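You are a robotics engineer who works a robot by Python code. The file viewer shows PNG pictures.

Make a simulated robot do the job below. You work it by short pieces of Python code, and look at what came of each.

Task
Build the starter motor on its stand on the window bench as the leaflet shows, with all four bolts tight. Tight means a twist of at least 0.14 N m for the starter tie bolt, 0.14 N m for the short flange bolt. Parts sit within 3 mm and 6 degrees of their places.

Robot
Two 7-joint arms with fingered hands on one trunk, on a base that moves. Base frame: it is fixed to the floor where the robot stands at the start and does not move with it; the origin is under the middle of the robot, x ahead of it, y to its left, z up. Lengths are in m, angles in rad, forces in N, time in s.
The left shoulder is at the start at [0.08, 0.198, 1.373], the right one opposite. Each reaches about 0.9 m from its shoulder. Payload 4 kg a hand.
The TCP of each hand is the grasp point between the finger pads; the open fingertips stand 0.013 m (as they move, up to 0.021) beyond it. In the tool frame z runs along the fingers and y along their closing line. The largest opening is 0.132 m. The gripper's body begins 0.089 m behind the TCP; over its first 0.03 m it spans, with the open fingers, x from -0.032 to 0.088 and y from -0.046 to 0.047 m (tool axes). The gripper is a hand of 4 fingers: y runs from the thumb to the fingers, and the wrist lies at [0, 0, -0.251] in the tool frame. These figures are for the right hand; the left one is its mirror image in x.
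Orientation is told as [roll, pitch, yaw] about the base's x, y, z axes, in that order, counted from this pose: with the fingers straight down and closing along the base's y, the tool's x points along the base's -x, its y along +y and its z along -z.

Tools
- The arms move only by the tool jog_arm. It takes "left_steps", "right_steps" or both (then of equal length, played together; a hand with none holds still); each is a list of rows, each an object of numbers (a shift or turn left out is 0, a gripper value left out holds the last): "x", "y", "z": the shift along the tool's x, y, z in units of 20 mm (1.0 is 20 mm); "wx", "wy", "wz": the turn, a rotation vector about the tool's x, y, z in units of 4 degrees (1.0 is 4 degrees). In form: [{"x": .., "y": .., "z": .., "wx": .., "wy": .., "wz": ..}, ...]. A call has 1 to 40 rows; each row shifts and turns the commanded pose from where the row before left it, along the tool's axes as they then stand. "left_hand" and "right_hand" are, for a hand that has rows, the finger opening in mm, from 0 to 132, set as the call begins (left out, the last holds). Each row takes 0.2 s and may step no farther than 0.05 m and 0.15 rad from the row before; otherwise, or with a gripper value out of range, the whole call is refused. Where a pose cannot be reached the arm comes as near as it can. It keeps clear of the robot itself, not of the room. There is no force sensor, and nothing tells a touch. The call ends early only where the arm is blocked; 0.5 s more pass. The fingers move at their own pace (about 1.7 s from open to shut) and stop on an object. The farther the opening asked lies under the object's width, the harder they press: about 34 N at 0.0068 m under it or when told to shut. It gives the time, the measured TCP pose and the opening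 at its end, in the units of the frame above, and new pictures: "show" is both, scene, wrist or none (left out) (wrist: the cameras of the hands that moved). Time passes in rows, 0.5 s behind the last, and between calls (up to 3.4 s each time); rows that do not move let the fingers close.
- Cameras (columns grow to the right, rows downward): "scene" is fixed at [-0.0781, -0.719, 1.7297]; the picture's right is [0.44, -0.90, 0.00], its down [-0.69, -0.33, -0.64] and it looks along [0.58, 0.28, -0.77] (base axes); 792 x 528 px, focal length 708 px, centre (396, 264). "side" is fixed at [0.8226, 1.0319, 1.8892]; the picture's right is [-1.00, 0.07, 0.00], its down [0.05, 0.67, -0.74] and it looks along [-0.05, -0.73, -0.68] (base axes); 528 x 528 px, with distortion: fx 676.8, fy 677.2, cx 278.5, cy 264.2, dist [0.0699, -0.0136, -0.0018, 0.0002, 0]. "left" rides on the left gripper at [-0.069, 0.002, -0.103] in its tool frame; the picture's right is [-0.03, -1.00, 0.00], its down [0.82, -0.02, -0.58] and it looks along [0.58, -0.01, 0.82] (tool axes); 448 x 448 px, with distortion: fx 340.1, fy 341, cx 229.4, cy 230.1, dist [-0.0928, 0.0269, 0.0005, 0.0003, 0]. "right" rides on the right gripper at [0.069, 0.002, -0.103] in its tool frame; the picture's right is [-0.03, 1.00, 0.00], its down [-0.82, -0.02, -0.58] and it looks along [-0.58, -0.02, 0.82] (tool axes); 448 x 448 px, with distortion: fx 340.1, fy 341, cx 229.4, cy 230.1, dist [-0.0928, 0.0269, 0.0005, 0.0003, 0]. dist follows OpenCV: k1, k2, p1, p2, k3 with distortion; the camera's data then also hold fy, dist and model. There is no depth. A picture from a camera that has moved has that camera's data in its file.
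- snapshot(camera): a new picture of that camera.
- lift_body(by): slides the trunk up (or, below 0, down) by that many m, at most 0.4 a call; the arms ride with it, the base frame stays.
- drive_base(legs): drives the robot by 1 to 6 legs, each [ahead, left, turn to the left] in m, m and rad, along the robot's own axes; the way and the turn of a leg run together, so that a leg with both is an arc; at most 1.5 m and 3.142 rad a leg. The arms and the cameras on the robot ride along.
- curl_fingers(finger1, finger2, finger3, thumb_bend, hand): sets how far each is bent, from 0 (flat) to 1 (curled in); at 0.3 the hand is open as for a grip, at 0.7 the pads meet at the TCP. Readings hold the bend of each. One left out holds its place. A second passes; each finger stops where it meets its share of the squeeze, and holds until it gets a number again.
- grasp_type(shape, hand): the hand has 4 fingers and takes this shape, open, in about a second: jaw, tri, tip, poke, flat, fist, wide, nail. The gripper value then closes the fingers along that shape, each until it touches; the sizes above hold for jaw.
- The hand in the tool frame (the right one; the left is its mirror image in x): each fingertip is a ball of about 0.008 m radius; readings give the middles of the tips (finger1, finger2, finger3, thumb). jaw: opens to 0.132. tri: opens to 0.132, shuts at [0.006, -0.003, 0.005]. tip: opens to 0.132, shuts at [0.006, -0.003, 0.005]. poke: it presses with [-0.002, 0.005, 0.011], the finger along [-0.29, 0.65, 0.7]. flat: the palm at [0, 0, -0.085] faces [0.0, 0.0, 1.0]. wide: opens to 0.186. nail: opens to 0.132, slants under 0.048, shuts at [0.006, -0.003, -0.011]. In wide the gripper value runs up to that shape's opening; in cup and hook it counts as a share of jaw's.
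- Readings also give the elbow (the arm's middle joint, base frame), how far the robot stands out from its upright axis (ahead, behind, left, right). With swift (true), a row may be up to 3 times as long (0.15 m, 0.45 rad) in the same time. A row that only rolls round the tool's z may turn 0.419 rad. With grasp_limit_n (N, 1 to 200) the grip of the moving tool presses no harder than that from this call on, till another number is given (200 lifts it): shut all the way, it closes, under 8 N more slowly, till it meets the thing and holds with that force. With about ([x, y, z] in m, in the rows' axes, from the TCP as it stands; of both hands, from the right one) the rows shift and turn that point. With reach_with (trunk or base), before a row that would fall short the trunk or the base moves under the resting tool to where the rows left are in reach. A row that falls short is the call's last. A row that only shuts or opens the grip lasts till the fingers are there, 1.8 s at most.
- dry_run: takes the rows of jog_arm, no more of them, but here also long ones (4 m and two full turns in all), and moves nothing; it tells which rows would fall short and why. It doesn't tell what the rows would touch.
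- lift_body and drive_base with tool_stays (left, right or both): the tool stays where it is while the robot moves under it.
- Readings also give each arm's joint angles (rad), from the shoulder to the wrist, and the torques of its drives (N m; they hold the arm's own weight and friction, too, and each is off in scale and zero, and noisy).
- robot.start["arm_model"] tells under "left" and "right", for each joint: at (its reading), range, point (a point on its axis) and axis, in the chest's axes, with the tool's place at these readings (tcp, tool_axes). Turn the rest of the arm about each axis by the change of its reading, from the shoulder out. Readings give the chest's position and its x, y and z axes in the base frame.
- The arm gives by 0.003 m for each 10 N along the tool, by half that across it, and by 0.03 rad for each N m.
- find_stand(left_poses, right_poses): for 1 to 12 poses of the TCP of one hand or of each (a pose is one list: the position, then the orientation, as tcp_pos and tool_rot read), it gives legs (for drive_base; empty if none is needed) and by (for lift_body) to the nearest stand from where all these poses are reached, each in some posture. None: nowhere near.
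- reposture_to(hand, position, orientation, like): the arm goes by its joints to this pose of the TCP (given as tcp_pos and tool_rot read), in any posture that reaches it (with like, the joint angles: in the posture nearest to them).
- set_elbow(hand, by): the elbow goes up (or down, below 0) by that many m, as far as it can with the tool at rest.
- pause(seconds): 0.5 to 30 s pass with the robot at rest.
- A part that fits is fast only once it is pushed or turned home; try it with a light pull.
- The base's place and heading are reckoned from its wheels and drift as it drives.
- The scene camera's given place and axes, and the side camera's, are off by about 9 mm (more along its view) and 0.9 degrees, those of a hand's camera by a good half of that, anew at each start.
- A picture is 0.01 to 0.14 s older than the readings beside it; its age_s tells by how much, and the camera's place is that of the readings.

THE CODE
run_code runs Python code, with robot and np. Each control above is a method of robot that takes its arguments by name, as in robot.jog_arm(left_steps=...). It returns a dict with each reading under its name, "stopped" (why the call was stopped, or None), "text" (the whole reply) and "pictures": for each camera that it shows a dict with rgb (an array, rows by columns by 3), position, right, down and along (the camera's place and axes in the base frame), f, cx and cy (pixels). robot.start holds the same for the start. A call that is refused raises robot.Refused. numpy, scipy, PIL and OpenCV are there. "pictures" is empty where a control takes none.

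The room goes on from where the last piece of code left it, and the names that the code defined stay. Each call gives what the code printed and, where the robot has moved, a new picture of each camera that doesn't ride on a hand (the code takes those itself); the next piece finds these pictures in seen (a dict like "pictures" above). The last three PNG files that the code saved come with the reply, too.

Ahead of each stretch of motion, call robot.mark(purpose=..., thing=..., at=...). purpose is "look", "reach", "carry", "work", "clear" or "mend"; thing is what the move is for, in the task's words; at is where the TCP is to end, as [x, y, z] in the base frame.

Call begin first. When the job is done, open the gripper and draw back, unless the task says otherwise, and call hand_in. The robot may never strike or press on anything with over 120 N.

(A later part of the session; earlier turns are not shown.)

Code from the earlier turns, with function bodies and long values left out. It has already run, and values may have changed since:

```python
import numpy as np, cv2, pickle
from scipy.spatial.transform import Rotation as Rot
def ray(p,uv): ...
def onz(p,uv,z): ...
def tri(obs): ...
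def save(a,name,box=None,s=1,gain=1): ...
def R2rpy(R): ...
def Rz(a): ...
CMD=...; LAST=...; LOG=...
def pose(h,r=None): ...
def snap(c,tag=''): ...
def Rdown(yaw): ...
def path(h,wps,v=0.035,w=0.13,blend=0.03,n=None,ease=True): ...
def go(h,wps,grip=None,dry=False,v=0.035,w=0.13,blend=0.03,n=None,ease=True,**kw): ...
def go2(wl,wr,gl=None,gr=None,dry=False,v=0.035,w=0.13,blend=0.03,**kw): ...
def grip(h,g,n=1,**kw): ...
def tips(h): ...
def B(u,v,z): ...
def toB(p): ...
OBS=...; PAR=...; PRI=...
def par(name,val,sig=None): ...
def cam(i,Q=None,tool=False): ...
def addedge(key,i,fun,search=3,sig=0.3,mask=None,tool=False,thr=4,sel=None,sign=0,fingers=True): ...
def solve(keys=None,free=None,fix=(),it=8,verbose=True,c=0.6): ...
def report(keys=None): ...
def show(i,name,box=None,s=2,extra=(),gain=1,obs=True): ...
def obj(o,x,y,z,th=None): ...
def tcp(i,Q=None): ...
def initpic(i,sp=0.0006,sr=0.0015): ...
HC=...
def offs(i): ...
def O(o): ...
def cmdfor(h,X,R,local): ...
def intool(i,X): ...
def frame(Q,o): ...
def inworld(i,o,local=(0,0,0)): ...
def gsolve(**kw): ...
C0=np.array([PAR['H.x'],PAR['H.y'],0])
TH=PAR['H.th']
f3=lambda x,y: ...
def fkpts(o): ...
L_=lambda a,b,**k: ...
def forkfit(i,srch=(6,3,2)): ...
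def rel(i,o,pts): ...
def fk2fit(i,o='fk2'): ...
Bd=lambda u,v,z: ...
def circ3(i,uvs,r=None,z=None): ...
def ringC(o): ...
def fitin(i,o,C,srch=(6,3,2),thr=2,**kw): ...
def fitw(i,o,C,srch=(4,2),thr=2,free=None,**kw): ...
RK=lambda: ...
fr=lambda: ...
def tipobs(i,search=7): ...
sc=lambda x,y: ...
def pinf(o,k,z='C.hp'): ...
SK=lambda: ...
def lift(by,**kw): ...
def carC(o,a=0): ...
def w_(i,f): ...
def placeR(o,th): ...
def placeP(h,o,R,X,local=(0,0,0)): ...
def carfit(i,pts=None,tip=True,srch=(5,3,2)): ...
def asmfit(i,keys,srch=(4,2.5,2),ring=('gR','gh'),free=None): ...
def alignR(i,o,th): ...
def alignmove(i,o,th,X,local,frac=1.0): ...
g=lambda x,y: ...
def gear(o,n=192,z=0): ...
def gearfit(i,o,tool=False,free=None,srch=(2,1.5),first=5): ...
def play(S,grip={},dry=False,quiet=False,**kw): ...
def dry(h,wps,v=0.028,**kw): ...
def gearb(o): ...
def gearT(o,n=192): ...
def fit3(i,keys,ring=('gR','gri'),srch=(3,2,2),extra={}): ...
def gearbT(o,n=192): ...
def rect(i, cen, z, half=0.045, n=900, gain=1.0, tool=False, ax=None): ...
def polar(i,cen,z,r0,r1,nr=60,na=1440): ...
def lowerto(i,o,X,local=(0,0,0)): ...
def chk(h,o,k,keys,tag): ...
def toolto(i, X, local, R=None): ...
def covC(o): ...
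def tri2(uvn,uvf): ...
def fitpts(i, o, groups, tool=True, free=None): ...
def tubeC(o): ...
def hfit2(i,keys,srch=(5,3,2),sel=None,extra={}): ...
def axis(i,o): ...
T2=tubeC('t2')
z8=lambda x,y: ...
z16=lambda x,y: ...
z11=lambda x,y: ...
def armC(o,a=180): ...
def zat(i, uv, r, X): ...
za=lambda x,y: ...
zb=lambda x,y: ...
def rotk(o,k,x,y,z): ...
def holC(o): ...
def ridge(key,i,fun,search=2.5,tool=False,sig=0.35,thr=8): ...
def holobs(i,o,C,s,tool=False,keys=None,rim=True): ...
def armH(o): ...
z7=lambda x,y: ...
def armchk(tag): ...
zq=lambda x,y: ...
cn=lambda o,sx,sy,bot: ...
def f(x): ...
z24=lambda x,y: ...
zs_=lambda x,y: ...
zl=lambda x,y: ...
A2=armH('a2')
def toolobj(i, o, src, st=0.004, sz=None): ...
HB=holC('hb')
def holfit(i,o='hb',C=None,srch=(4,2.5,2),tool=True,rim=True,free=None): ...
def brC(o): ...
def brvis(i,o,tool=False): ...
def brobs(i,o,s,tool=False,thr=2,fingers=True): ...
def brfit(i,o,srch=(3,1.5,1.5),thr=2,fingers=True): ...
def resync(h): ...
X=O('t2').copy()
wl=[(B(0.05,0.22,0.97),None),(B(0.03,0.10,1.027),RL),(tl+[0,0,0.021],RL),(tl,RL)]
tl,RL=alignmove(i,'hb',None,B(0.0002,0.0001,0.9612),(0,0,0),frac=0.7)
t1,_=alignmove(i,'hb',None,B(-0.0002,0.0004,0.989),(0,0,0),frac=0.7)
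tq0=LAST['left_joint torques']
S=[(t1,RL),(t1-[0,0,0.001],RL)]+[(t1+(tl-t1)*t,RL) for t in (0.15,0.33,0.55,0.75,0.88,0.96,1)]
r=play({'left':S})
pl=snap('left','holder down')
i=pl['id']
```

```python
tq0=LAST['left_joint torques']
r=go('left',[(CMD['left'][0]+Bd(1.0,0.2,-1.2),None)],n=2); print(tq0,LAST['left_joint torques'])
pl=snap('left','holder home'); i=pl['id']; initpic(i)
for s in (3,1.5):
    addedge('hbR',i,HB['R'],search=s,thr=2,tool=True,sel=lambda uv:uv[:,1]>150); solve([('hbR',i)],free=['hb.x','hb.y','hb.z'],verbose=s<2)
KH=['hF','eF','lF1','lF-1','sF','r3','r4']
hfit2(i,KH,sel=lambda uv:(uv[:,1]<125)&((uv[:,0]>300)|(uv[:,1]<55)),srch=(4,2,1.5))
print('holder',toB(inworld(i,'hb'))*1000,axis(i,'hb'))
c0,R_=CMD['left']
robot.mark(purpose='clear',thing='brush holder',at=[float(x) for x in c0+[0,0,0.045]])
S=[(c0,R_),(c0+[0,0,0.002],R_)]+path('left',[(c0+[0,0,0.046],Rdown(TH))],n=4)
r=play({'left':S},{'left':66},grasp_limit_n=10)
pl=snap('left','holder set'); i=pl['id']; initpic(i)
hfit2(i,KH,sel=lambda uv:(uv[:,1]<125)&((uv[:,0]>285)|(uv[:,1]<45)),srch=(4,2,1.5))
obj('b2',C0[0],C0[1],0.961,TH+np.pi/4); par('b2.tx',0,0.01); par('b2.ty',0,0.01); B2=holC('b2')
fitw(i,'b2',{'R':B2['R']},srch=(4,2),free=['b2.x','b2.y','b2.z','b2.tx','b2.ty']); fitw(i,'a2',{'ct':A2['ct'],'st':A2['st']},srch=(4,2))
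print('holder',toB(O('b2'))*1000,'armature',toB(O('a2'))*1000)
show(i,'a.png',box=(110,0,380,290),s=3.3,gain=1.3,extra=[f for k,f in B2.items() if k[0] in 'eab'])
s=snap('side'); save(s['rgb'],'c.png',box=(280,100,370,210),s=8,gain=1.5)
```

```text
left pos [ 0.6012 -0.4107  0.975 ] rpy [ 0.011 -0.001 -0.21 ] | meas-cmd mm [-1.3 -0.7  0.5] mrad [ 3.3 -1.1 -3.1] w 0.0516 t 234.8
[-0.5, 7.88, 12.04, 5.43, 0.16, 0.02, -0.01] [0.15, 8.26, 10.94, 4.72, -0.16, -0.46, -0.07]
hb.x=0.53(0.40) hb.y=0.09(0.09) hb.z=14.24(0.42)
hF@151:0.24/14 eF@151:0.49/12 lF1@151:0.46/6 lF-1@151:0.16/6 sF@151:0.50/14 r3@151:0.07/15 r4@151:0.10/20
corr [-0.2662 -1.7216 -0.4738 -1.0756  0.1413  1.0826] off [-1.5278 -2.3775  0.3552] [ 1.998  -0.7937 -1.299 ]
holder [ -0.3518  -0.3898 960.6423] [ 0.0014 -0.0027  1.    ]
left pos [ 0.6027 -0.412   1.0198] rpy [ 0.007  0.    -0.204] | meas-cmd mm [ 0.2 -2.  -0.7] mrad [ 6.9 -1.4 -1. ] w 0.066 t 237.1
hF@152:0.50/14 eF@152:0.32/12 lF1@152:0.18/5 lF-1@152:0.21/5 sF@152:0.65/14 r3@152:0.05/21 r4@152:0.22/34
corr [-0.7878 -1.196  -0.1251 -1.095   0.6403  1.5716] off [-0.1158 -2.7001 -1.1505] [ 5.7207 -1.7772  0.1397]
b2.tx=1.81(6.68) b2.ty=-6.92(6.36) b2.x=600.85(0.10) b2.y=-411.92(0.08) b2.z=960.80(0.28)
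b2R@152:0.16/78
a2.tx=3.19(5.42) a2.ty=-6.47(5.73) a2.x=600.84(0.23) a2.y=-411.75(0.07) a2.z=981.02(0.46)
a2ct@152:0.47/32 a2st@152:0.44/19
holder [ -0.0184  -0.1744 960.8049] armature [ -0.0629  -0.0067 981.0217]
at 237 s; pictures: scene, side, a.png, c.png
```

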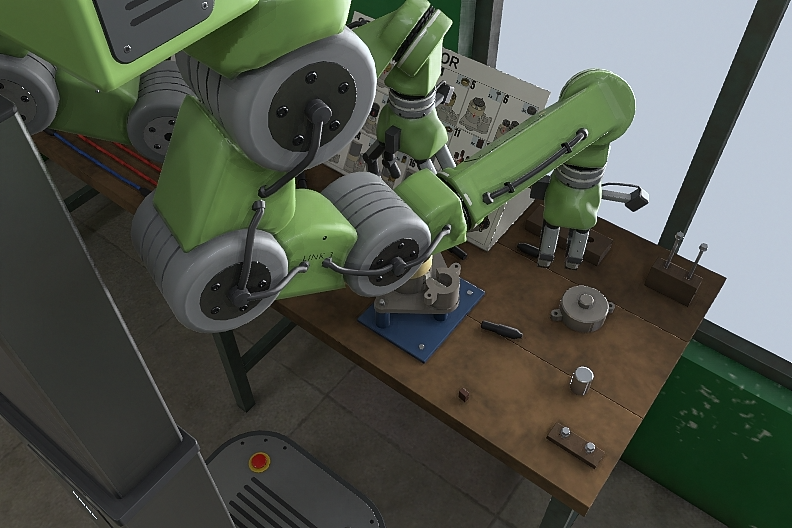

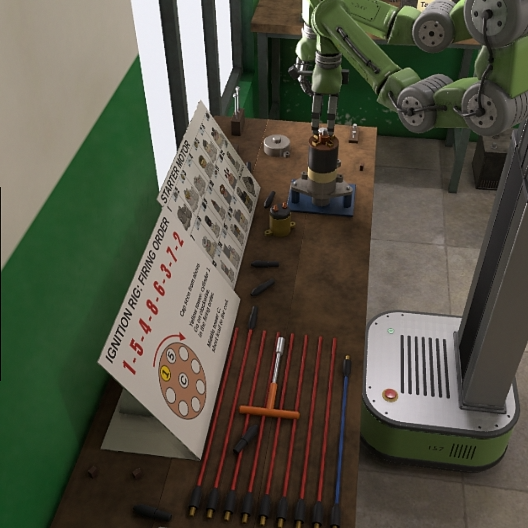

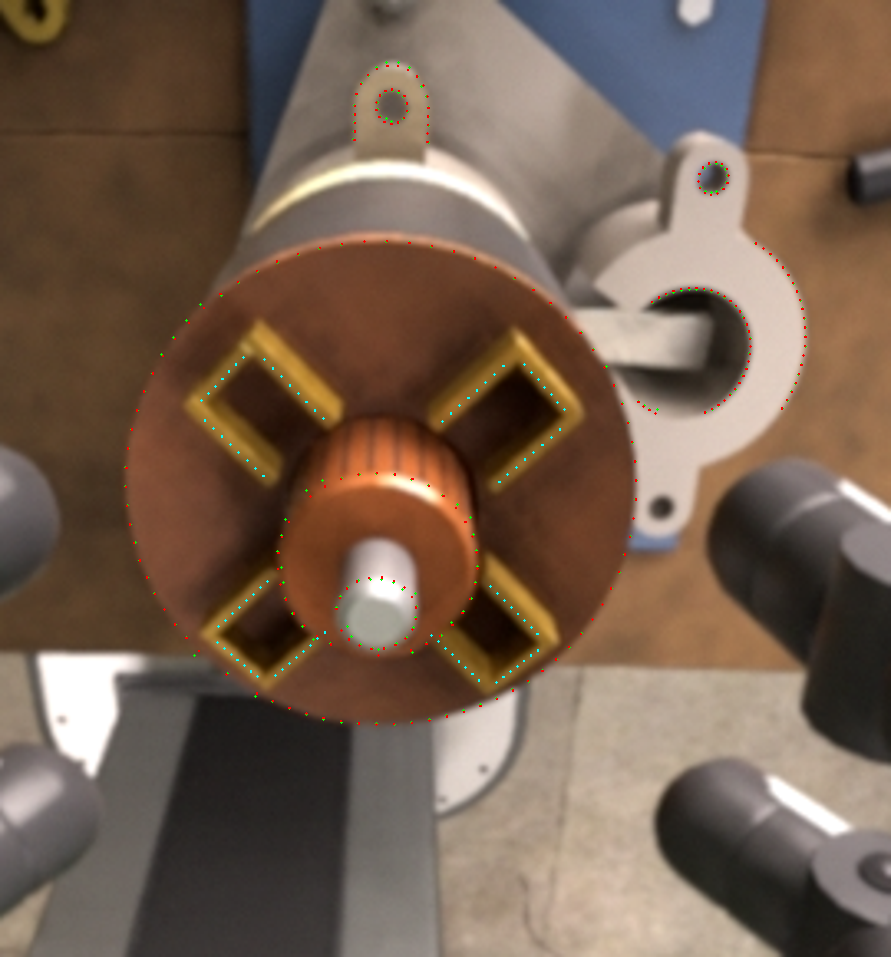

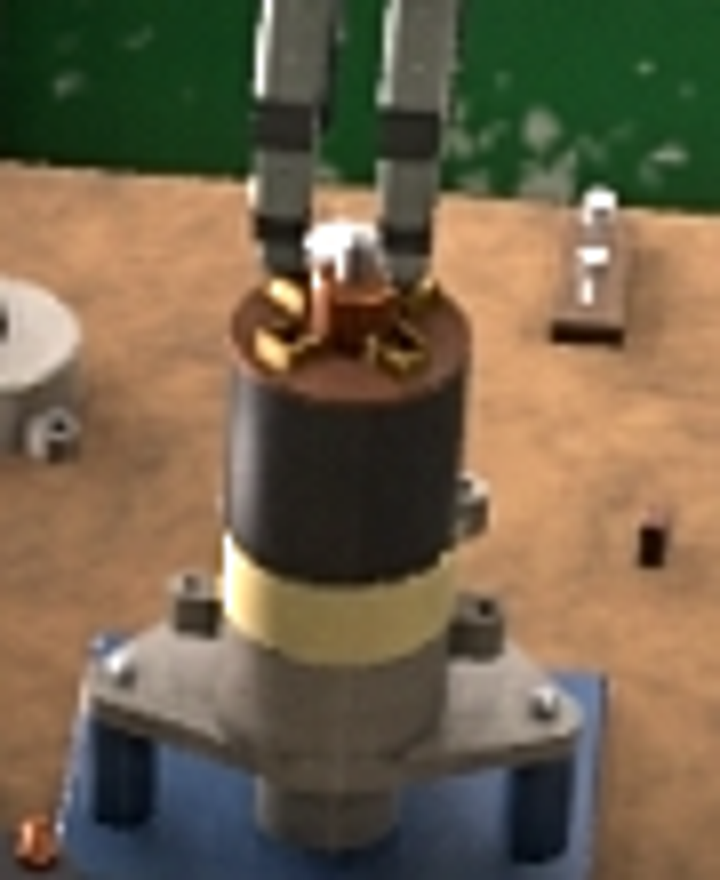

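```python
def boxpt(k,r=0.0218,z=0.0): 
    a=PAR['b2.th']+k*np.pi/2; return O('b2')+np.array([r*np.cos(a),r*np.sin(a),z])
PAR['hk.ty']=-0.015; PAR['hk.y']=0.0009
Rr=Rdown(TH+np.radians(135)); X=boxpt(3,z=0.008+0.007+0.0177)
tr=cmdfor('right',X,Rr,frame(PAR,'hk')[0]); print(toB(tr))
wl=[(B(0.05,0.12,1.025),None),(B(0.06,0.38,1.01),Rdown(TH+np.radians(20)))]
wr=[(B(0.05,-0.12,1.005),None),(tr+Bd(10,-10,14),Rr),(tr,Rr)]
robot.mark(purpose='carry',thing='brush',at=[float(x) for x in tr-[0,0,0.013]])
go2(wl,wr,dry=True,v=0.035)
r=go2(wl,wr,gl=18,v=0.035,blend=0.03)
if r['stopped']:
    for h in('left','right'): CMD[h]=list(pose(h))
pr=snap('right','brush2 hover'); j=pr['id']; initpic(j)
show(j,'a.png',s=2,gain=1.2,extra=[f for k,f in B2.items() if k!='rh']+[A2['ct']])
```

```text
[ 0.0296 -0.0285  0.9969]
every row is in reach
left fingertips at the last pose, as now bent (base frame): [[0.748, -0.01, 1.005], [0.712, -0.015, 1.005], [0.724, -0.096, 1.005], [0.76, -0.091, 1.005]]
right fingertips at the last pose, as now bent (base frame): [[0.628, -0.465, 0.994], [0.604, -0.438, 0.993], [0.621, -0.427, 0.993], [0.637, -0.459, 0.993]]
left pos [ 0.7376 -0.0522  1.0086] rpy [-0.002 -0.001  0.14 ] | meas-cmd mm [ 1.3 -0.5 -1.4] mrad [-1.8 -1.3 -6. ] w 0.018 t 241.2
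right pos [ 0.6227 -0.4477  0.9981] rpy [-0.001 -0.005  2.158] | meas-cmd mm [-1.4 -2.1  1.2] mrad [4.7 1.9 4.8] w 0.0006 t 241.2
at 241 s; pictures: scene, side, a.png
```

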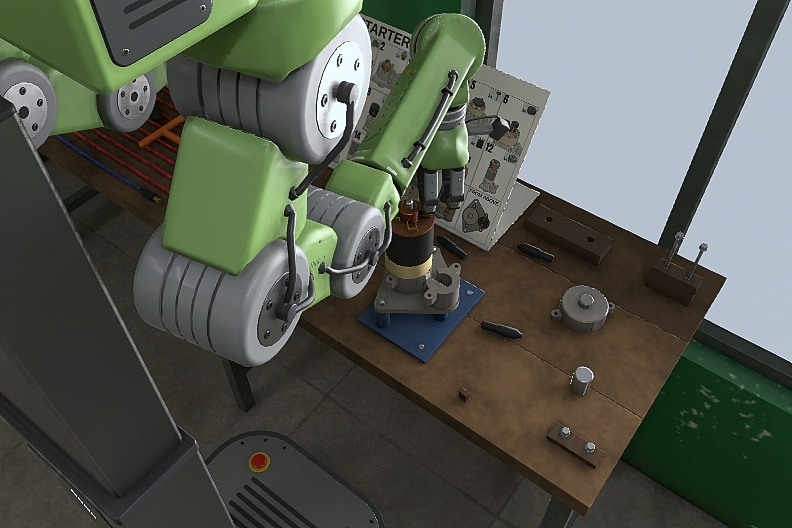

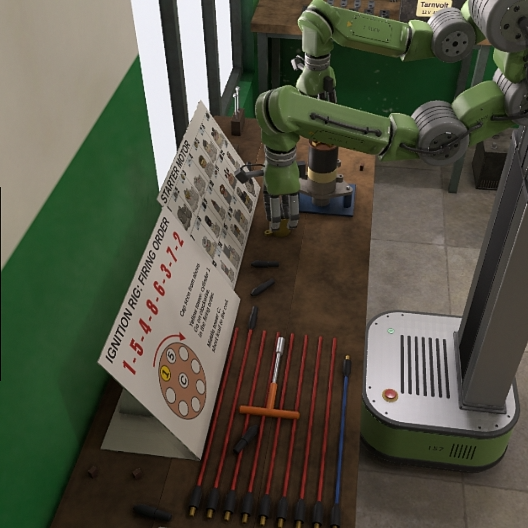

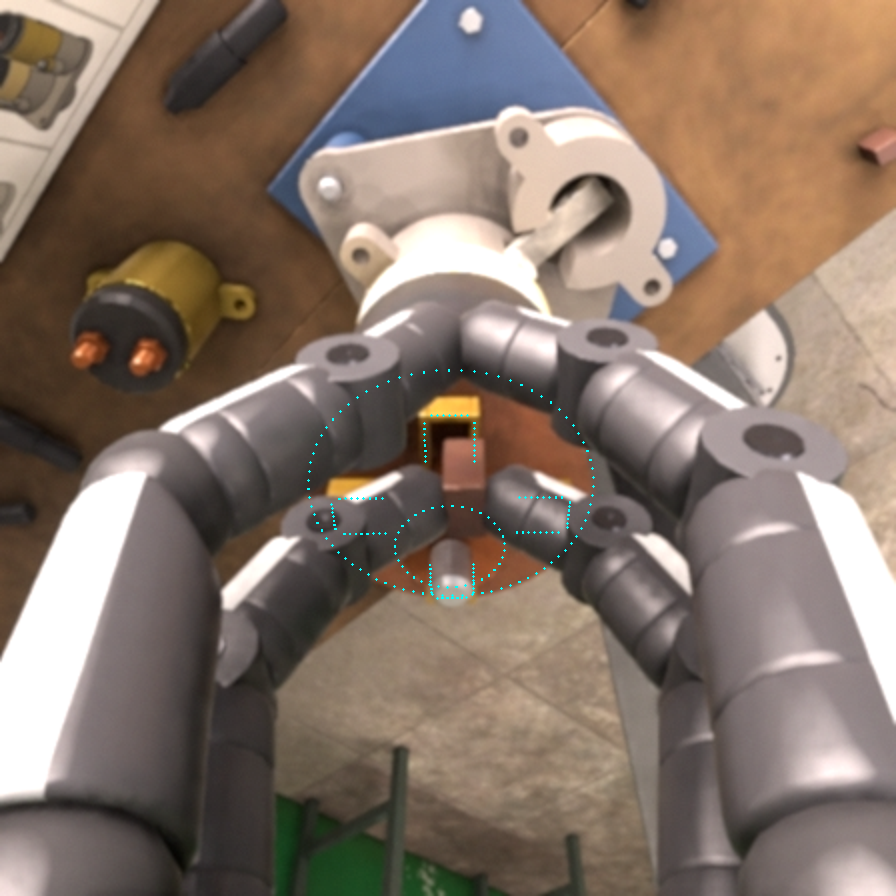

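```python
hfit2(j,['hF','eF','sF','sN','esN','esF','r3','r4','lF1','lF-1'],sel=lambda uv:uv[:,1]<156,srch=(4,2,1.5),extra={'a2st':A2['st']})
for s in (2,1.5):
    addedge('b2R',j,B2['R'],search=s,thr=2,sel=lambda uv:uv[:,1]>275); solve([k for k in OBS if k[1]==j and not OBS[k]['tool']],free=['p%d'%j],verbose=False)
print(offs(j))
brfit(j,'hk',fingers=False,srch=(1.5,1.5))
show(j,'a.png',box=(190,180,270,310),s=8,gain=1.2,extra=[B2[k] for k in('e3','a3','b3')])
save(LOG[j]['rgb'],'b.png',box=(190,180,270,310),s=8)
```

```text
hF@154:0.21/14 eF@154:0.23/11 sF@154:0.26/14 sN@154:0.41/14 esN@154:0.17/11 esF@154:0.46/8 r3@154:0.27/27 r4@154:0.06/35 lF1@154:0.14/6 lF-1@154:0.08/6 a2st@154:0.35/18
corr [ 0.9174 -0.8056  0.1521  1.445  -0.8464  0.0546] off [-1.2337 -3.6358  1.6232] [5.4093 0.3084 5.4588]
(array([-0.0013, -0.0036,  0.0016]), array([0.0055, 0.0002, 0.0056]))
hk.x=-19.95(0.36) hk.y=0.99(0.04) hk.z=3.96(0.48) hk.th=-29.97(9.92) hk.tx=-15.10(6.98) hk.ty=21.01(5.08)
hkt0@154:0.78/7 hkt1@154:0.70/4 hkt2@154:0.30/6 hkt3@154:0.24/5 hkb3@154:0.09/7 hkv3@154:0.19/7
at 241 s; pictures: a.png, b.png
```

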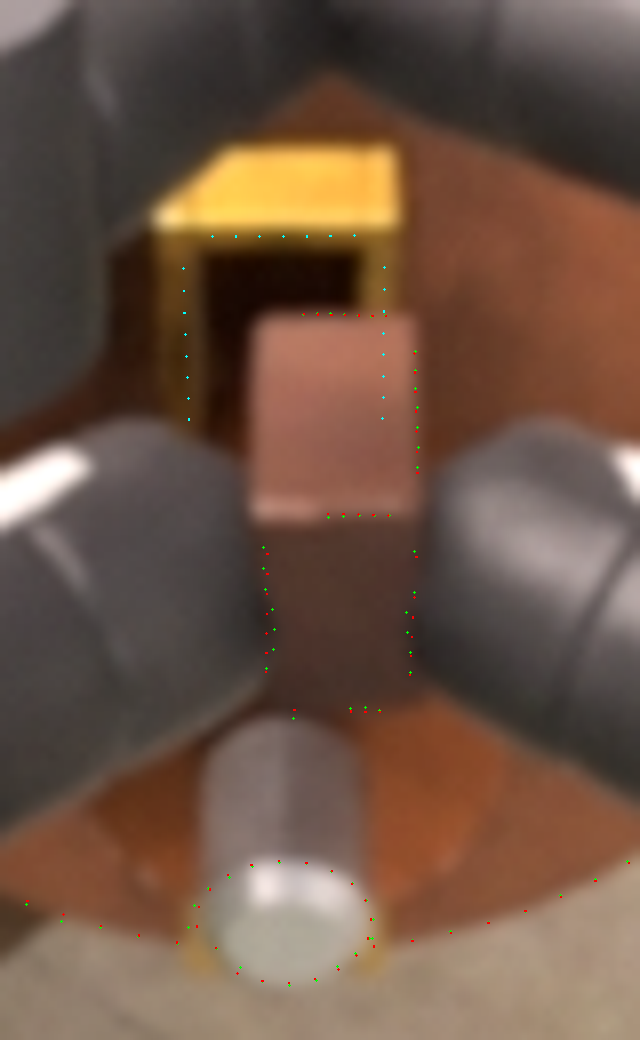

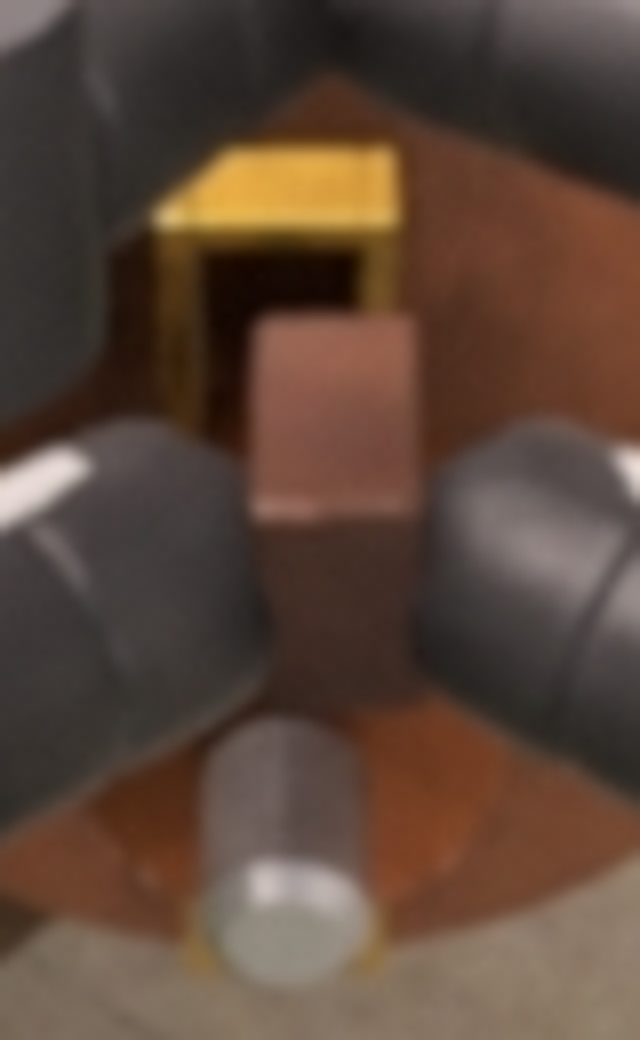

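```python
zz=lambda x,y:(190+(x+.5)/8-.5,180+(y+.5)/8-.5); c=cam(j,tool=True)
for zt in (2,3,4):
    zt/=1000
    A_=onz(c,zz(250,514),zt); B_=onz(c,zz(421,512),zt); F_=onz(c,zz(340,710),zt)
    o,v=ray(c,zz(335,315)); t=(A_[0]-o[0])/v[0]; bt=o+t*v
    bl=onz(c,zz(253,316),bt[2]); br=onz(c,zz(418,315),bt[2])
    print(zt,'top near',A_*1000,B_*1000,'far',F_*1000,'bottom',bl*1000,br*1000)
zb_=intool(j,boxpt(3,r=0.03,z=0.008))[2]
print('box top z',zb_*1000,[onz(c,zz(*a),zb_)*1000 for a in[(205,250),(360,248),(158,226),(402,224),(207,420)]])
print('model',[intool(j,rotk('b2',3,0.0297,sg*0.005,0.008)(PAR))*1000 for sg in(-1,1)],'axis',intool(j,O('a2'))*1000)
print(LOG[145]['read']['right_tcp_pos'],LOG[143]['read']['right_tcp_pos'],tcp(143)[0],tcp(145)[0])
```

```text
0.002 top near [-11.7091  -3.4752   2.    ] [-11.6805   5.1124   2.    ] far [-24.828    0.9727   2.    ] bottom [-11.7241  -3.6518  20.0565] [-11.7599   5.5307  20.0565]
0.003 top near [-12.4764  -3.5132   3.    ] [-12.4475   5.1537   3.    ] far [-25.7162   0.9757   3.    ] bottom [-12.4915  -3.6914  21.2229] [-12.5277   5.5758  21.2229]
0.004 top near [-13.2436  -3.5511   4.    ] [-13.2145   5.1949   4.    ] far [-26.6044   0.9788   4.    ] bottom [-13.2589  -3.731   22.3894] [-13.2954   5.6209  22.3894]
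box top z 29.81296625294516 [array([-13.4643,  -6.7033,  29.813 ]), array([-13.4294,   2.4381,  29.813 ]), array([-11.7789,  -9.4045,  29.813 ]), array([-11.8044,   4.9021,  29.813 ]), array([-25.7506,  -6.9977,  29.813 ])]
model [array([-13.4829,   2.9042,  29.7661]), array([-13.427 ,  -7.0956,  29.7266])] axis [-43.3417  -2.4395  17.7378]
[0.4893, -0.7833, 0.7799] [0.4892, -0.7837, 0.7804] [ 0.489  -0.784   0.7801] [ 0.4894 -0.7839  0.7799]
at 241 s; pictures: none, as the robot has not moved
```

```python
PAR.update({'K.a':0.0068,'K.b':0.0043,'K.h':0.018,'hk.x':-0.0185,'hk.y':0.0009,'hk.z':0.002,'hk.th':0,'hk.tx':0,'hk.ty':0})
def tmove(h,j,d,dyaw=0):
    tp,tR=tcp(j); cp,cR=CMD[h]; return cp+tR@np.array(d)/1000, Rz(dyaw)@cR
tr,Rr=tmove('right',j,(-3.15,-3.15,8.0))
r=go('right',[(tr+[0,0,0.003],None),(tr,None)],n=3,blend=0.002)
def brchk(tag,k):
    pr=snap('right',tag); j=pr['id']; initpic(j)
    hfit2(j,['hF','eF','sF','sN','esN','esF','r3','r4','lF1','lF-1'],sel=lambda uv:uv[:,1]<156,srch=(6,2,1.5),extra={'a2st':A2['st']})
    print('pocket in tool',intool(j,boxpt(k,r=0.0216,z=0.008))*1000); return j
j=brchk('brush2 low',3)
show(j,'a.png',box=(190,180,270,310),s=8,gain=1.2,extra=[B2[k] for k in('e3','a3','b3')])
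```

```text
right pos [ 0.6237 -0.4428  0.9906] rpy [ 0.001 -0.005  2.158] | meas-cmd mm [-1.3 -1.6  1.6] mrad [3.6 3.6 4.8] w 0.0006 t 242.1
hF@155:0.19/14 eF@155:0.26/11 sF@155:0.18/14 sN@155:0.39/14 esN@155:0.14/12 esF@155:0.53/8 r3@155:0.22/29 r4@155:0.14/35 lF1@155:0.12/6 lF-1@155:0.05/6 a2st@155:0.26/17
corr [ 0.6813 -1.1809  0.705   1.953  -0.5039 -0.0185] off [-0.9357 -3.5512  2.0921] [4.703  2.0078 6.199 ]
pocket in tool [-18.4828   1.2256  22.3404]
at 242 s; pictures: scene, side, a.png
```

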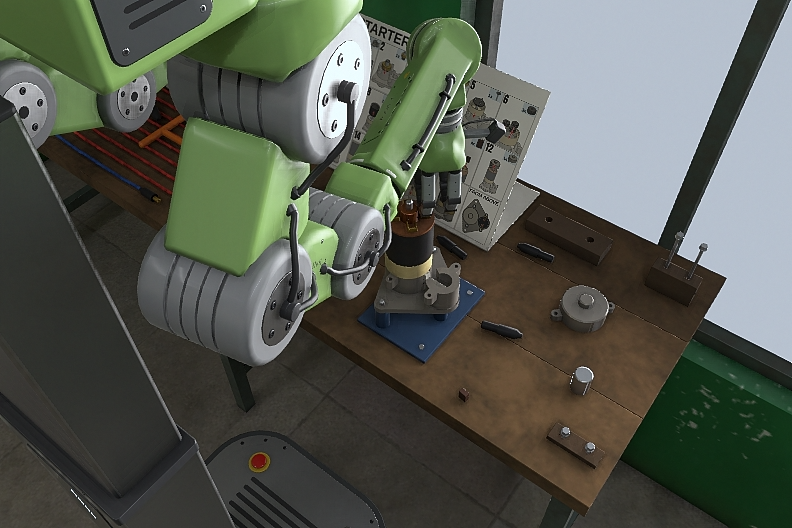

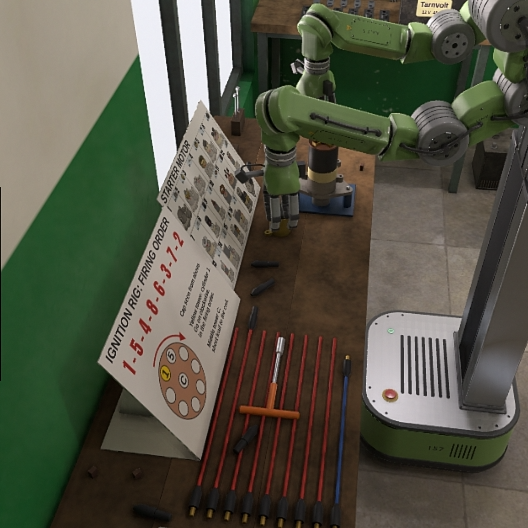

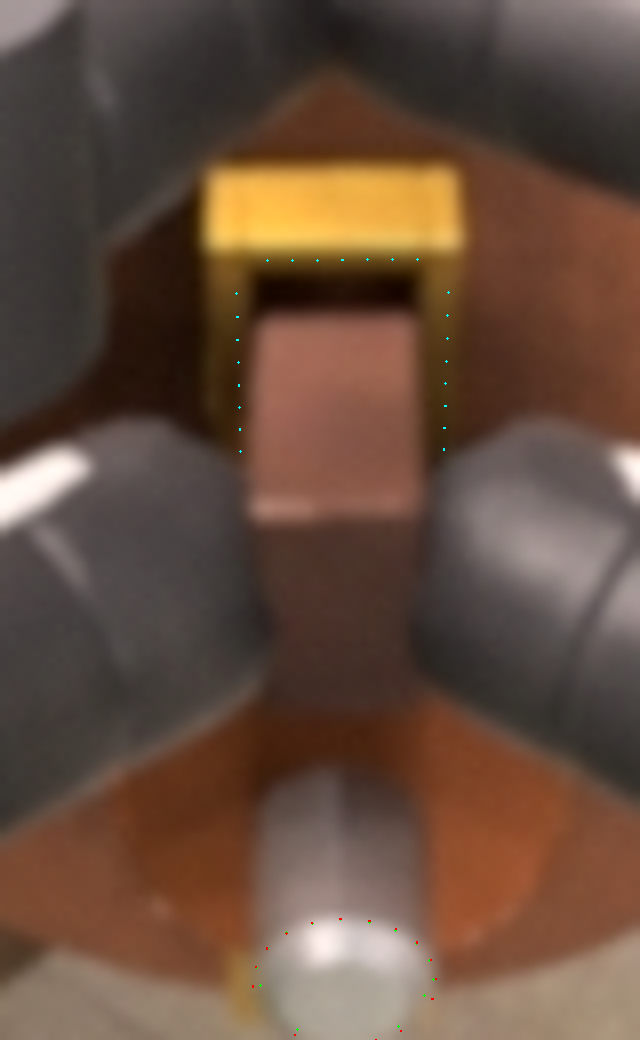

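```python
import inspect
import types
names=[n for n,v in list(globals().items()) if isinstance(v,types.FunctionType)]
ok=[]
for n in names:
    try:
        s=inspect.getsource(globals()[n]); ok.append(n)
    except Exception as e: pass
print(ok)
print([k for k in LAST.keys()])
```

```text
['least_squares', 'sc', 'sd', 'sd2', 'rr', 'gaussian_filter1d', 'play', 'map_coordinates', 'frame', 'h2', 'obj', 'shift', 'onx', 'f', 'tipobs', 'offs', 'O', 'cmdfor', 'intool', 'inhand', 'pinfit', 'hfit', 'inworld', 'WK', 'gsolve', 'f3', 'fkpts', 'L_', 'forkfit', 'rel', 'fk2fit', 'Bd', 'circ3', 'ringC', 'fitin', 'yy', 'xx', 'fitw', 'dry', 'RK', 'fr', 'pinf', 'SK', 'lift', 'carC', 'w_', 'placeR', 'placeP', 'carfit', 'asmfit', 'alignR', 'alignmove', 'g', 'gear', 'gearfit', 'g_', 'gearb', 'gearT', 'fit3', 'gearbT', 'rect', 'polar', 'lowerto', 'chk', 'toolto', 'covC', 'tri2', 'fitpts', 'tubeC', 'hfit2', 'axis', 'z8', 'z16', 'z11', 'armC', 'zat', 'za', 'zb', 'rotk', 'holC', 'ridge', 'holobs', 'armH', 'z7', 'armchk', 'zq', 'cn', 'z24', 'zs_', 'zl', 'toolobj', 'holfit', 'brC', 'brvis', 'brobs', 'brfit', 'resync', 'boxpt', 'zz', 'tmove', 'brchk']
['stopped', 'text', 't', 'left_tcp_pos', 'left_tool_rot', 'left_grip_width', 'left_shape', 'left_bend', 'left_fingertips', 'left_joint angles', 'left_joint torques', 'left_elbow', 'right_tcp_pos', 'right_tool_rot', 'right_grip_width', 'right_shape', 'right_bend', 'right_fingertips', 'right_joint angles', 'right_joint torques', 'right_elbow', 'trunk travel left (down, up)', 'robot x, y, heading', 'stands out', 'chest position', 'chest axes', "left joints allow a turn about the tool's z of", "right joints allow a turn about the tool's z of", 'stopped in row 9 (right hand)', 'stopped in row 17 (left hand)']
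at 242 s; pictures: none, as the robot has not moved
```

```python
P,R=tmove('right',j,(0,0,9.5))
robot.mark(purpose='carry',thing='brush 2 into its box on the brush holder',at=[float(x) for x in P])
print(LAST['right_joint torques'])
r=go('right',[(P,R)],v=0.002)
print(LAST['right_joint torques']); tips('right')
j=brchk('br2in',3)
show(j,'a.png',box=(120,100,340,300),s=4,obs=False,gain=1.5)
```

```text
[0.18, 7.87, 11.05, 6.74, 0.14, 0.02, 0.16]
right pos [ 0.6241 -0.4423  0.9805] rpy [-0.001 -0.005  2.158] | meas-cmd mm [-0.9 -1.1  1. ] mrad [4.7 1.9 4.8] w 0.0006 t 244.0
[0.71, 6.12, 10.28, 6.02, 0.22, 0.12, 0.05]
tips [[18.5, 6.1, 3.5], [-18.1, 11.6, 5.0], [-18.3, -8.9, 5.4], [18.1, -4.6, 4.6]] [0.71, 0.68, 0.69, 0.7] jaw
hF@156:0.27/14 eF@156:0.32/11 sF@156:0.12/14 sN@156:0.42/14 esN@156:0.18/8 esF@156:0.69/8 r3@156:0.18/28 r4@156:0.16/33 lF1@156:0.18/6 lF-1@156:0.10/6 a2st@156:0.30/18
corr [ 0.9041 -0.8842  1.6836  0.9681 -0.0989  0.4415] off [-0.7055 -2.9601  2.7888] [5.2914 0.9331 6.2544]
pocket in tool [-18.117    1.7614  13.5307]
at 244 s; pictures: scene, side, a.png
```

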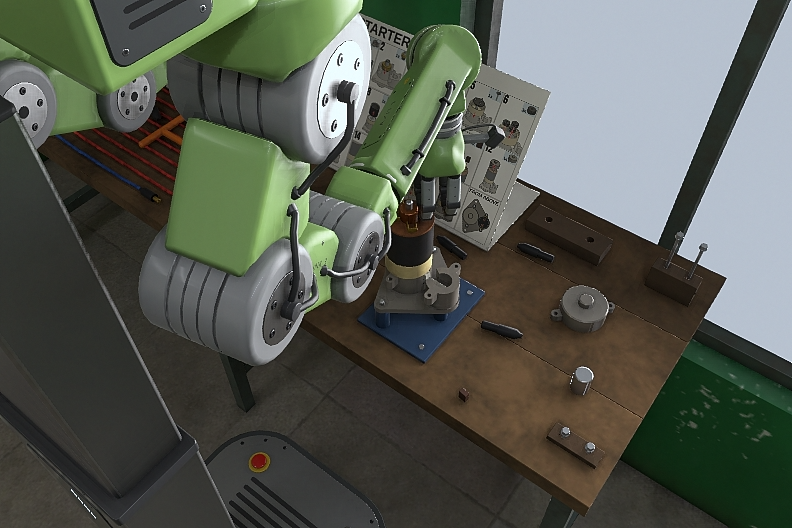

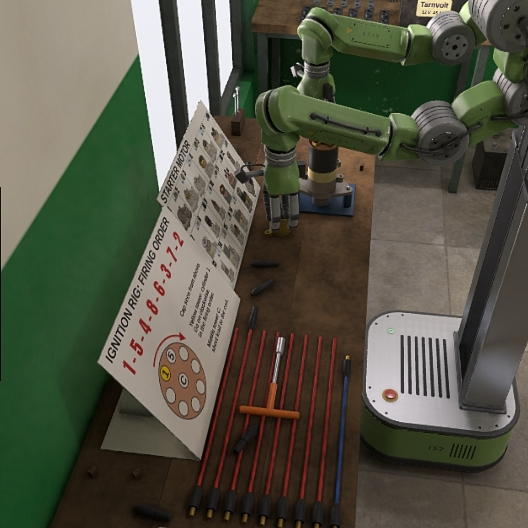

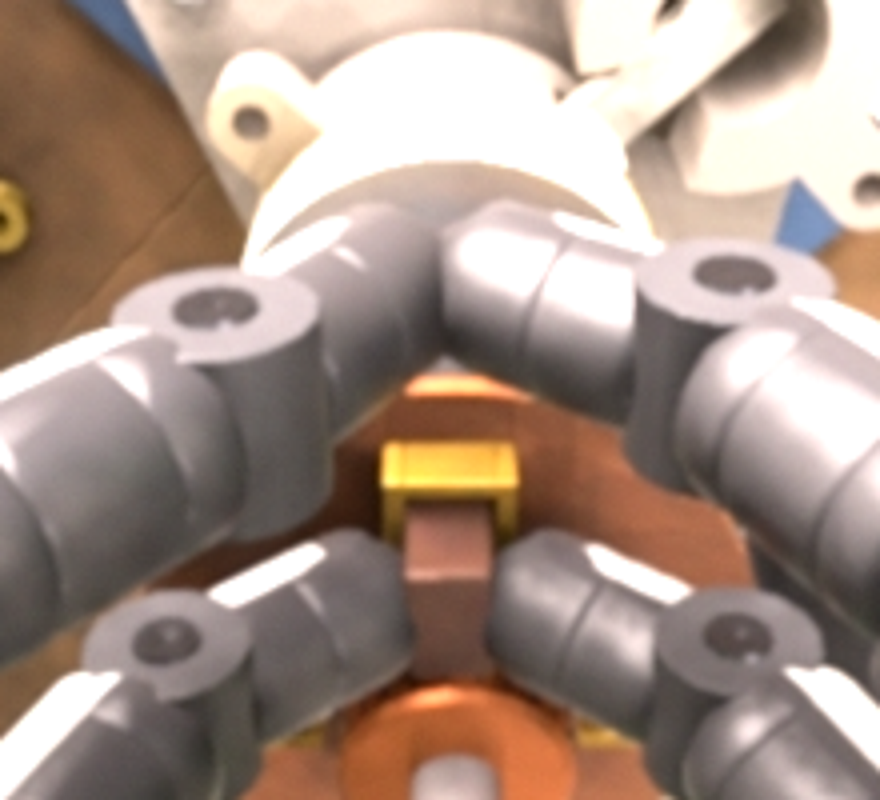

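```python
P,R=CMD['right']
robot.mark(purpose='clear',thing='brush 2',at=[float(P[0]),float(P[1]),1.035])
grip('right',17,n=3)
tips('right')
r=go('right',[(P+[0,0,0.02],R)],v=0.008)
j=brchk('br2rel',3)
show(j,'a.png',box=(120,120,340,340),s=4,obs=False,gain=1.3)
```

```text
right pos [ 0.6234 -0.4433  0.981 ] rpy [-0.001 -0.005  2.158] | meas-cmd mm [-1.6 -2.1  1.5] mrad [4.7 1.9 4.8] w 0.0173 t 245.5
tips [[18.5, 17.0, 5.4], [-18.0, 16.7, 5.1], [-17.5, -17.0, 5.0], [18.6, -15.9, 5.5]] [0.65, 0.65, 0.64, 0.65]
tips [[18.5, 17.0, 5.4], [-18.0, 16.7, 5.1], [-17.5, -17.0, 5.0], [18.6, -15.9, 5.5]] [0.65, 0.65, 0.64, 0.65] jaw
right pos [ 0.6232 -0.4417  1.0005] rpy [-0.001 -0.003  2.158] | meas-cmd mm [-1.8 -0.5  1. ] mrad [3.1 0.8 4.8] w 0.0173 t 246.7
hF@157:0.20/14 eF@157:0.30/11 sF@157:0.24/14 sN@157:0.43/14 esN@157:0.10/12 esF@157:0.58/11 r3@157:0.21/27 r4@157:0.10/32 lF1@157:0.19/6 lF-1@157:0.07/6 a2st@157:0.57/19
corr [ 0.722  -0.9113  0.2491  1.1091  0.4302  0.4515] off [-0.9143 -2.4598  1.1867] [3.8179 0.3719 5.6901]
pocket in tool [-17.5424   1.9038  31.8992]
at 247 s; pictures: scene, side, a.png
```

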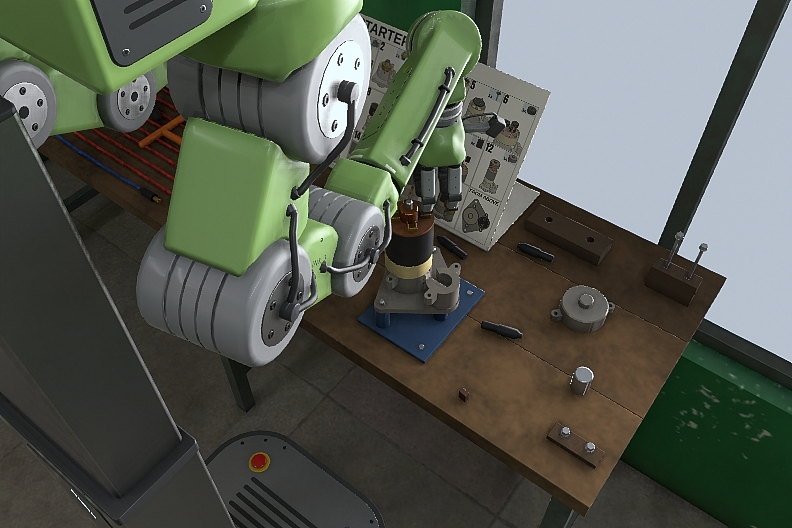

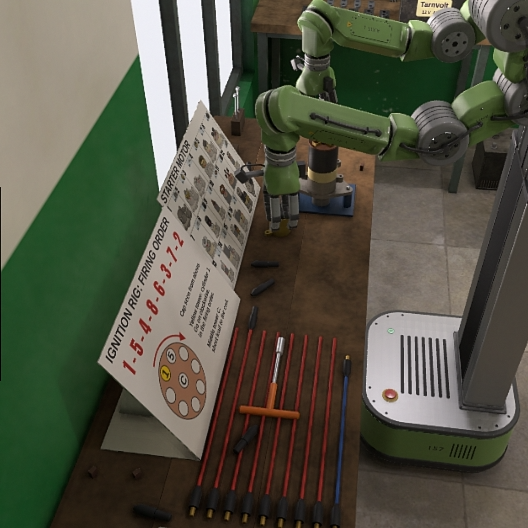

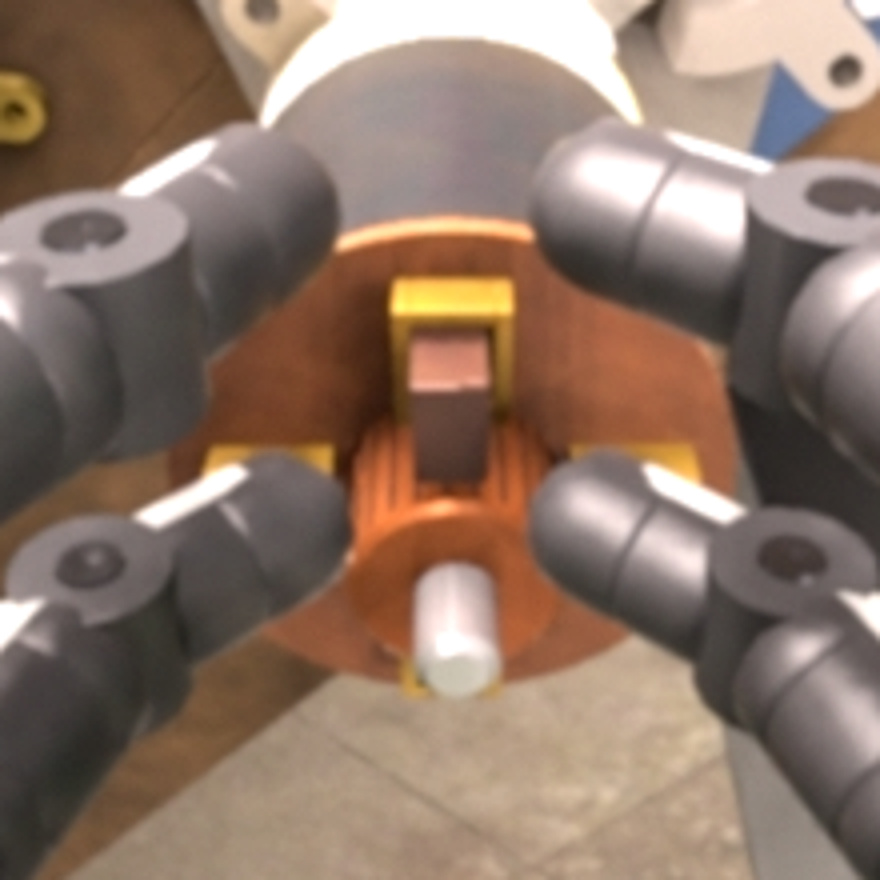

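```python
a=snap('scene','s158'); b=snap('side','d158')
print(a['id'],b['id'])
ca=cam(a['id']); cb=cam(b['id'])
save(b['rgb'],'a.png',box=(330,230,528,528),s=4,gain=1.3)
save(b['rgb'],'b.png',box=(40,380,240,528),s=5,gain=1.8)
save(a['rgb'],'c.png',box=(0,100,400,528),s=2.5,gain=1.6)
print(LAST['stands out'],LAST['robot x, y, heading'],LAST['chest position'])
```

```text
158 159
[0.546, 0.275, 0.347, 0.284] [0.239, -0.2428, -0.202] [0.2375, -0.2401, 1.4301]
at 247 s; pictures: a.png, b.png, c.png
```

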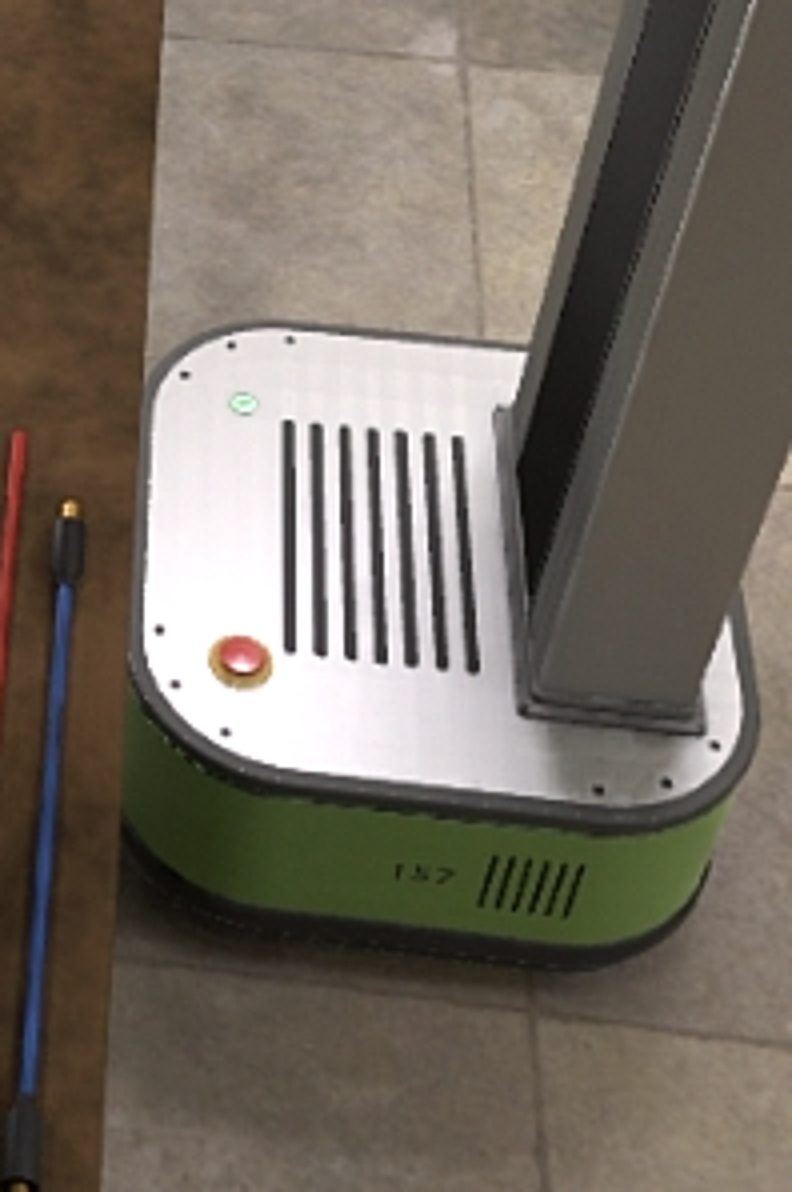

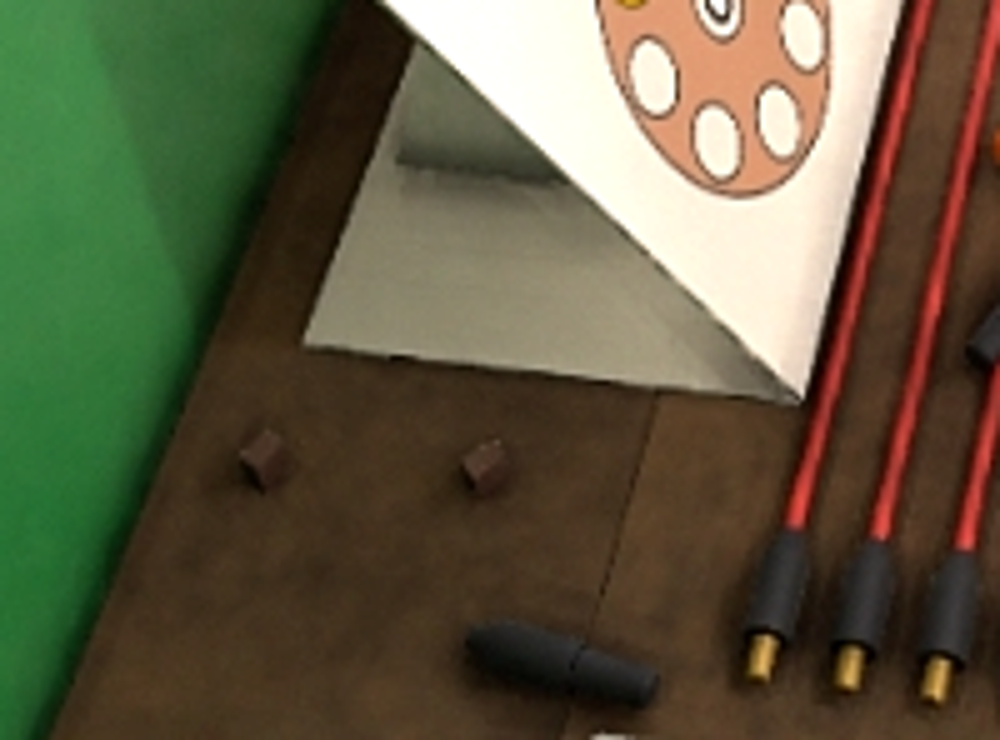

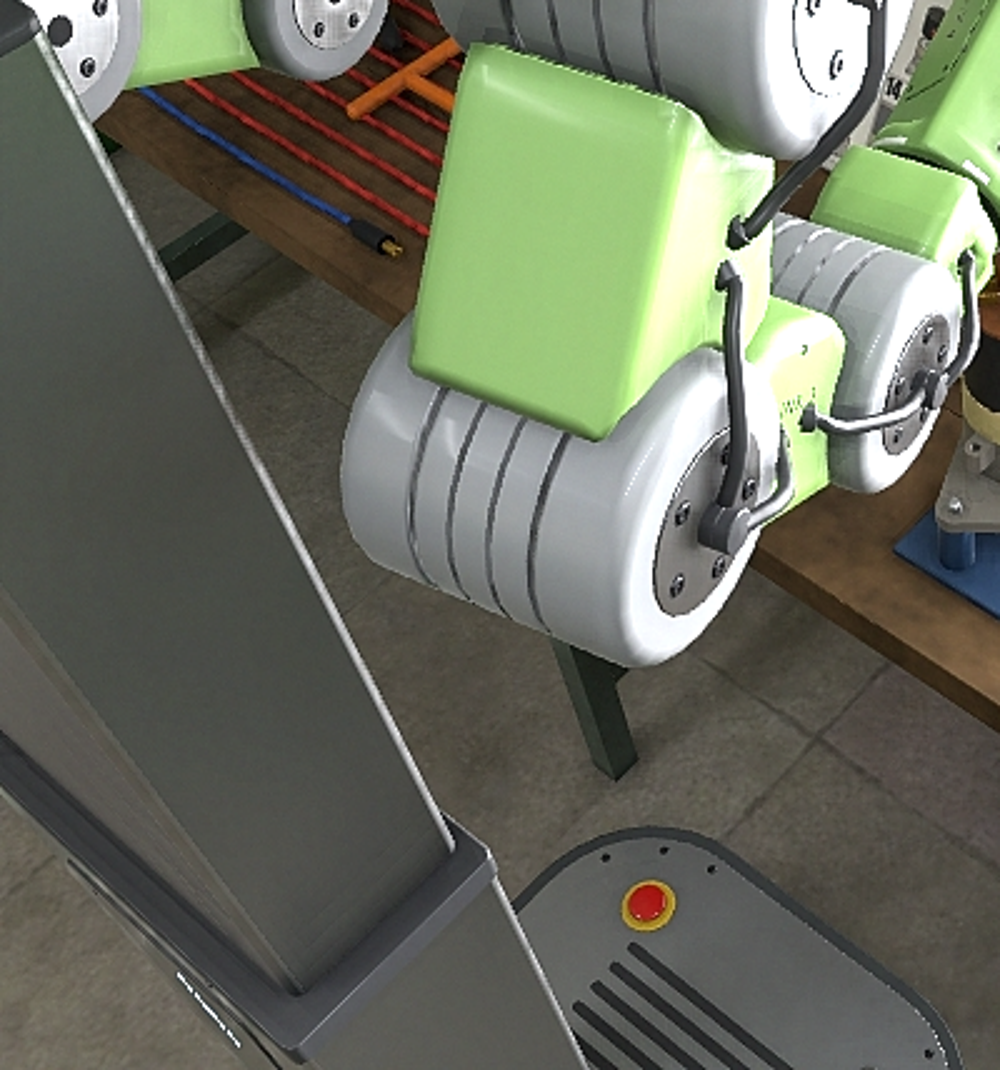

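```python
es=tri([(ca,(260,462)),(cb,(330+240/4,230+657/4))])
print('estop',es, toB(es[0]) if isinstance(es,tuple) else toB(es))
E=es[0] if isinstance(es,tuple) else es
zt=E[2]-0.02
for nm,uv in dict(colFL=(330+530/4,230+700/4),colFR=(330+505/4,230+410/4),colBL=(330+695/4,230+715/4),frontL=(330+130/4,230+650/4),frontR=(330+148/4,230+400/4),leftside=(330+450/4,230+815/4),back=(330+758/4,230+700/4)).items():
    print(nm,toB(onz(cb,uv,zt)))
print('leg foot',toB(onz(ca,(615/2.5,100+778/2.5),0.0)),toB(onz(ca,(637/2.5,100+760/2.5),0.0)),toB(onz(ca,(597/2.5,100+762/2.5),0.0)))
for nm,uv in dict(b4=(40+265/5,380+460/5),b3=(40+485/5,380+465/5)).items(): print(nm,toB(onz(cb,uv,0.769)))
for nm,uv in dict(c1=(40+305/5,380+345/5),c2=(40+803/5,380+402/5),boot1=(40+470/5,380+640/5),boot2=(40+655/5,380+690/5),back1=(40+55/5,380+735/5),back2=(40+335/5,380+0/5)).items(): print(nm,toB(onz(cb,uv,0.762)))
print(toB(np.array([0.239,-0.2428,0])))
```

```text
estop (array([ 0.4034, -0.1507,  0.259 ]), array([0.0039, 0.0039])) [-0.2461  0.2158  0.259 ]
colFL [-0.4537  0.2093  0.239 ]
colFR [-0.4542 -0.0751  0.239 ]
colBL [-0.5703  0.2063  0.239 ]
frontL [-0.1633  0.2037  0.239 ]
frontR [-0.1686 -0.0481  0.239 ]
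leftside [-0.3911  0.316   0.239 ]
back [-0.6167  0.1867  0.239 ]
leg foot [-0.1056  0.4676 -0.    ] [-0.0753  0.4641  0.    ] [-0.1037  0.4974  0.    ]
b4 [0.3463 0.8465 0.769 ]
b3 [0.2665 0.8389 0.769 ]
c1 [0.35   0.7948 0.762 ]
c2 [0.1588 0.7955 0.762 ]
boot1 [0.2545 0.9011 0.762 ]
boot2 [0.1856 0.9111 0.762 ]
back1 [0.3849 0.9508 0.762 ]
back2 [0.3903 0.6371 0.762 ]
[-0.3885  0.0925  0.    ]
at 247 s; pictures: none, as the robot has not moved
```

```python
save(a['rgb'],'a.png',box=(560,180,792,528),s=3,gain=1.8)
save(b['rgb'],'b.png',box=(0,0,280,528),s=2.2,gain=1.3)
for uv in [(622,465),(730,528)]: print(toB(onz(ca,uv,0.0)))
for uv in [(725,279),(520,183)]: print('bench back edge',toB(onz(ca,uv,0.7602)))
```

```text
[ 0.3715 -0.4166  0.    ]
[ 0.3812 -0.6965 -0.    ]
bench back edge [ 0.3715 -0.4189  0.7602]
bench back edge [ 0.3667 -0.0044  0.7602]
at 247 s; pictures: a.png, b.png
```

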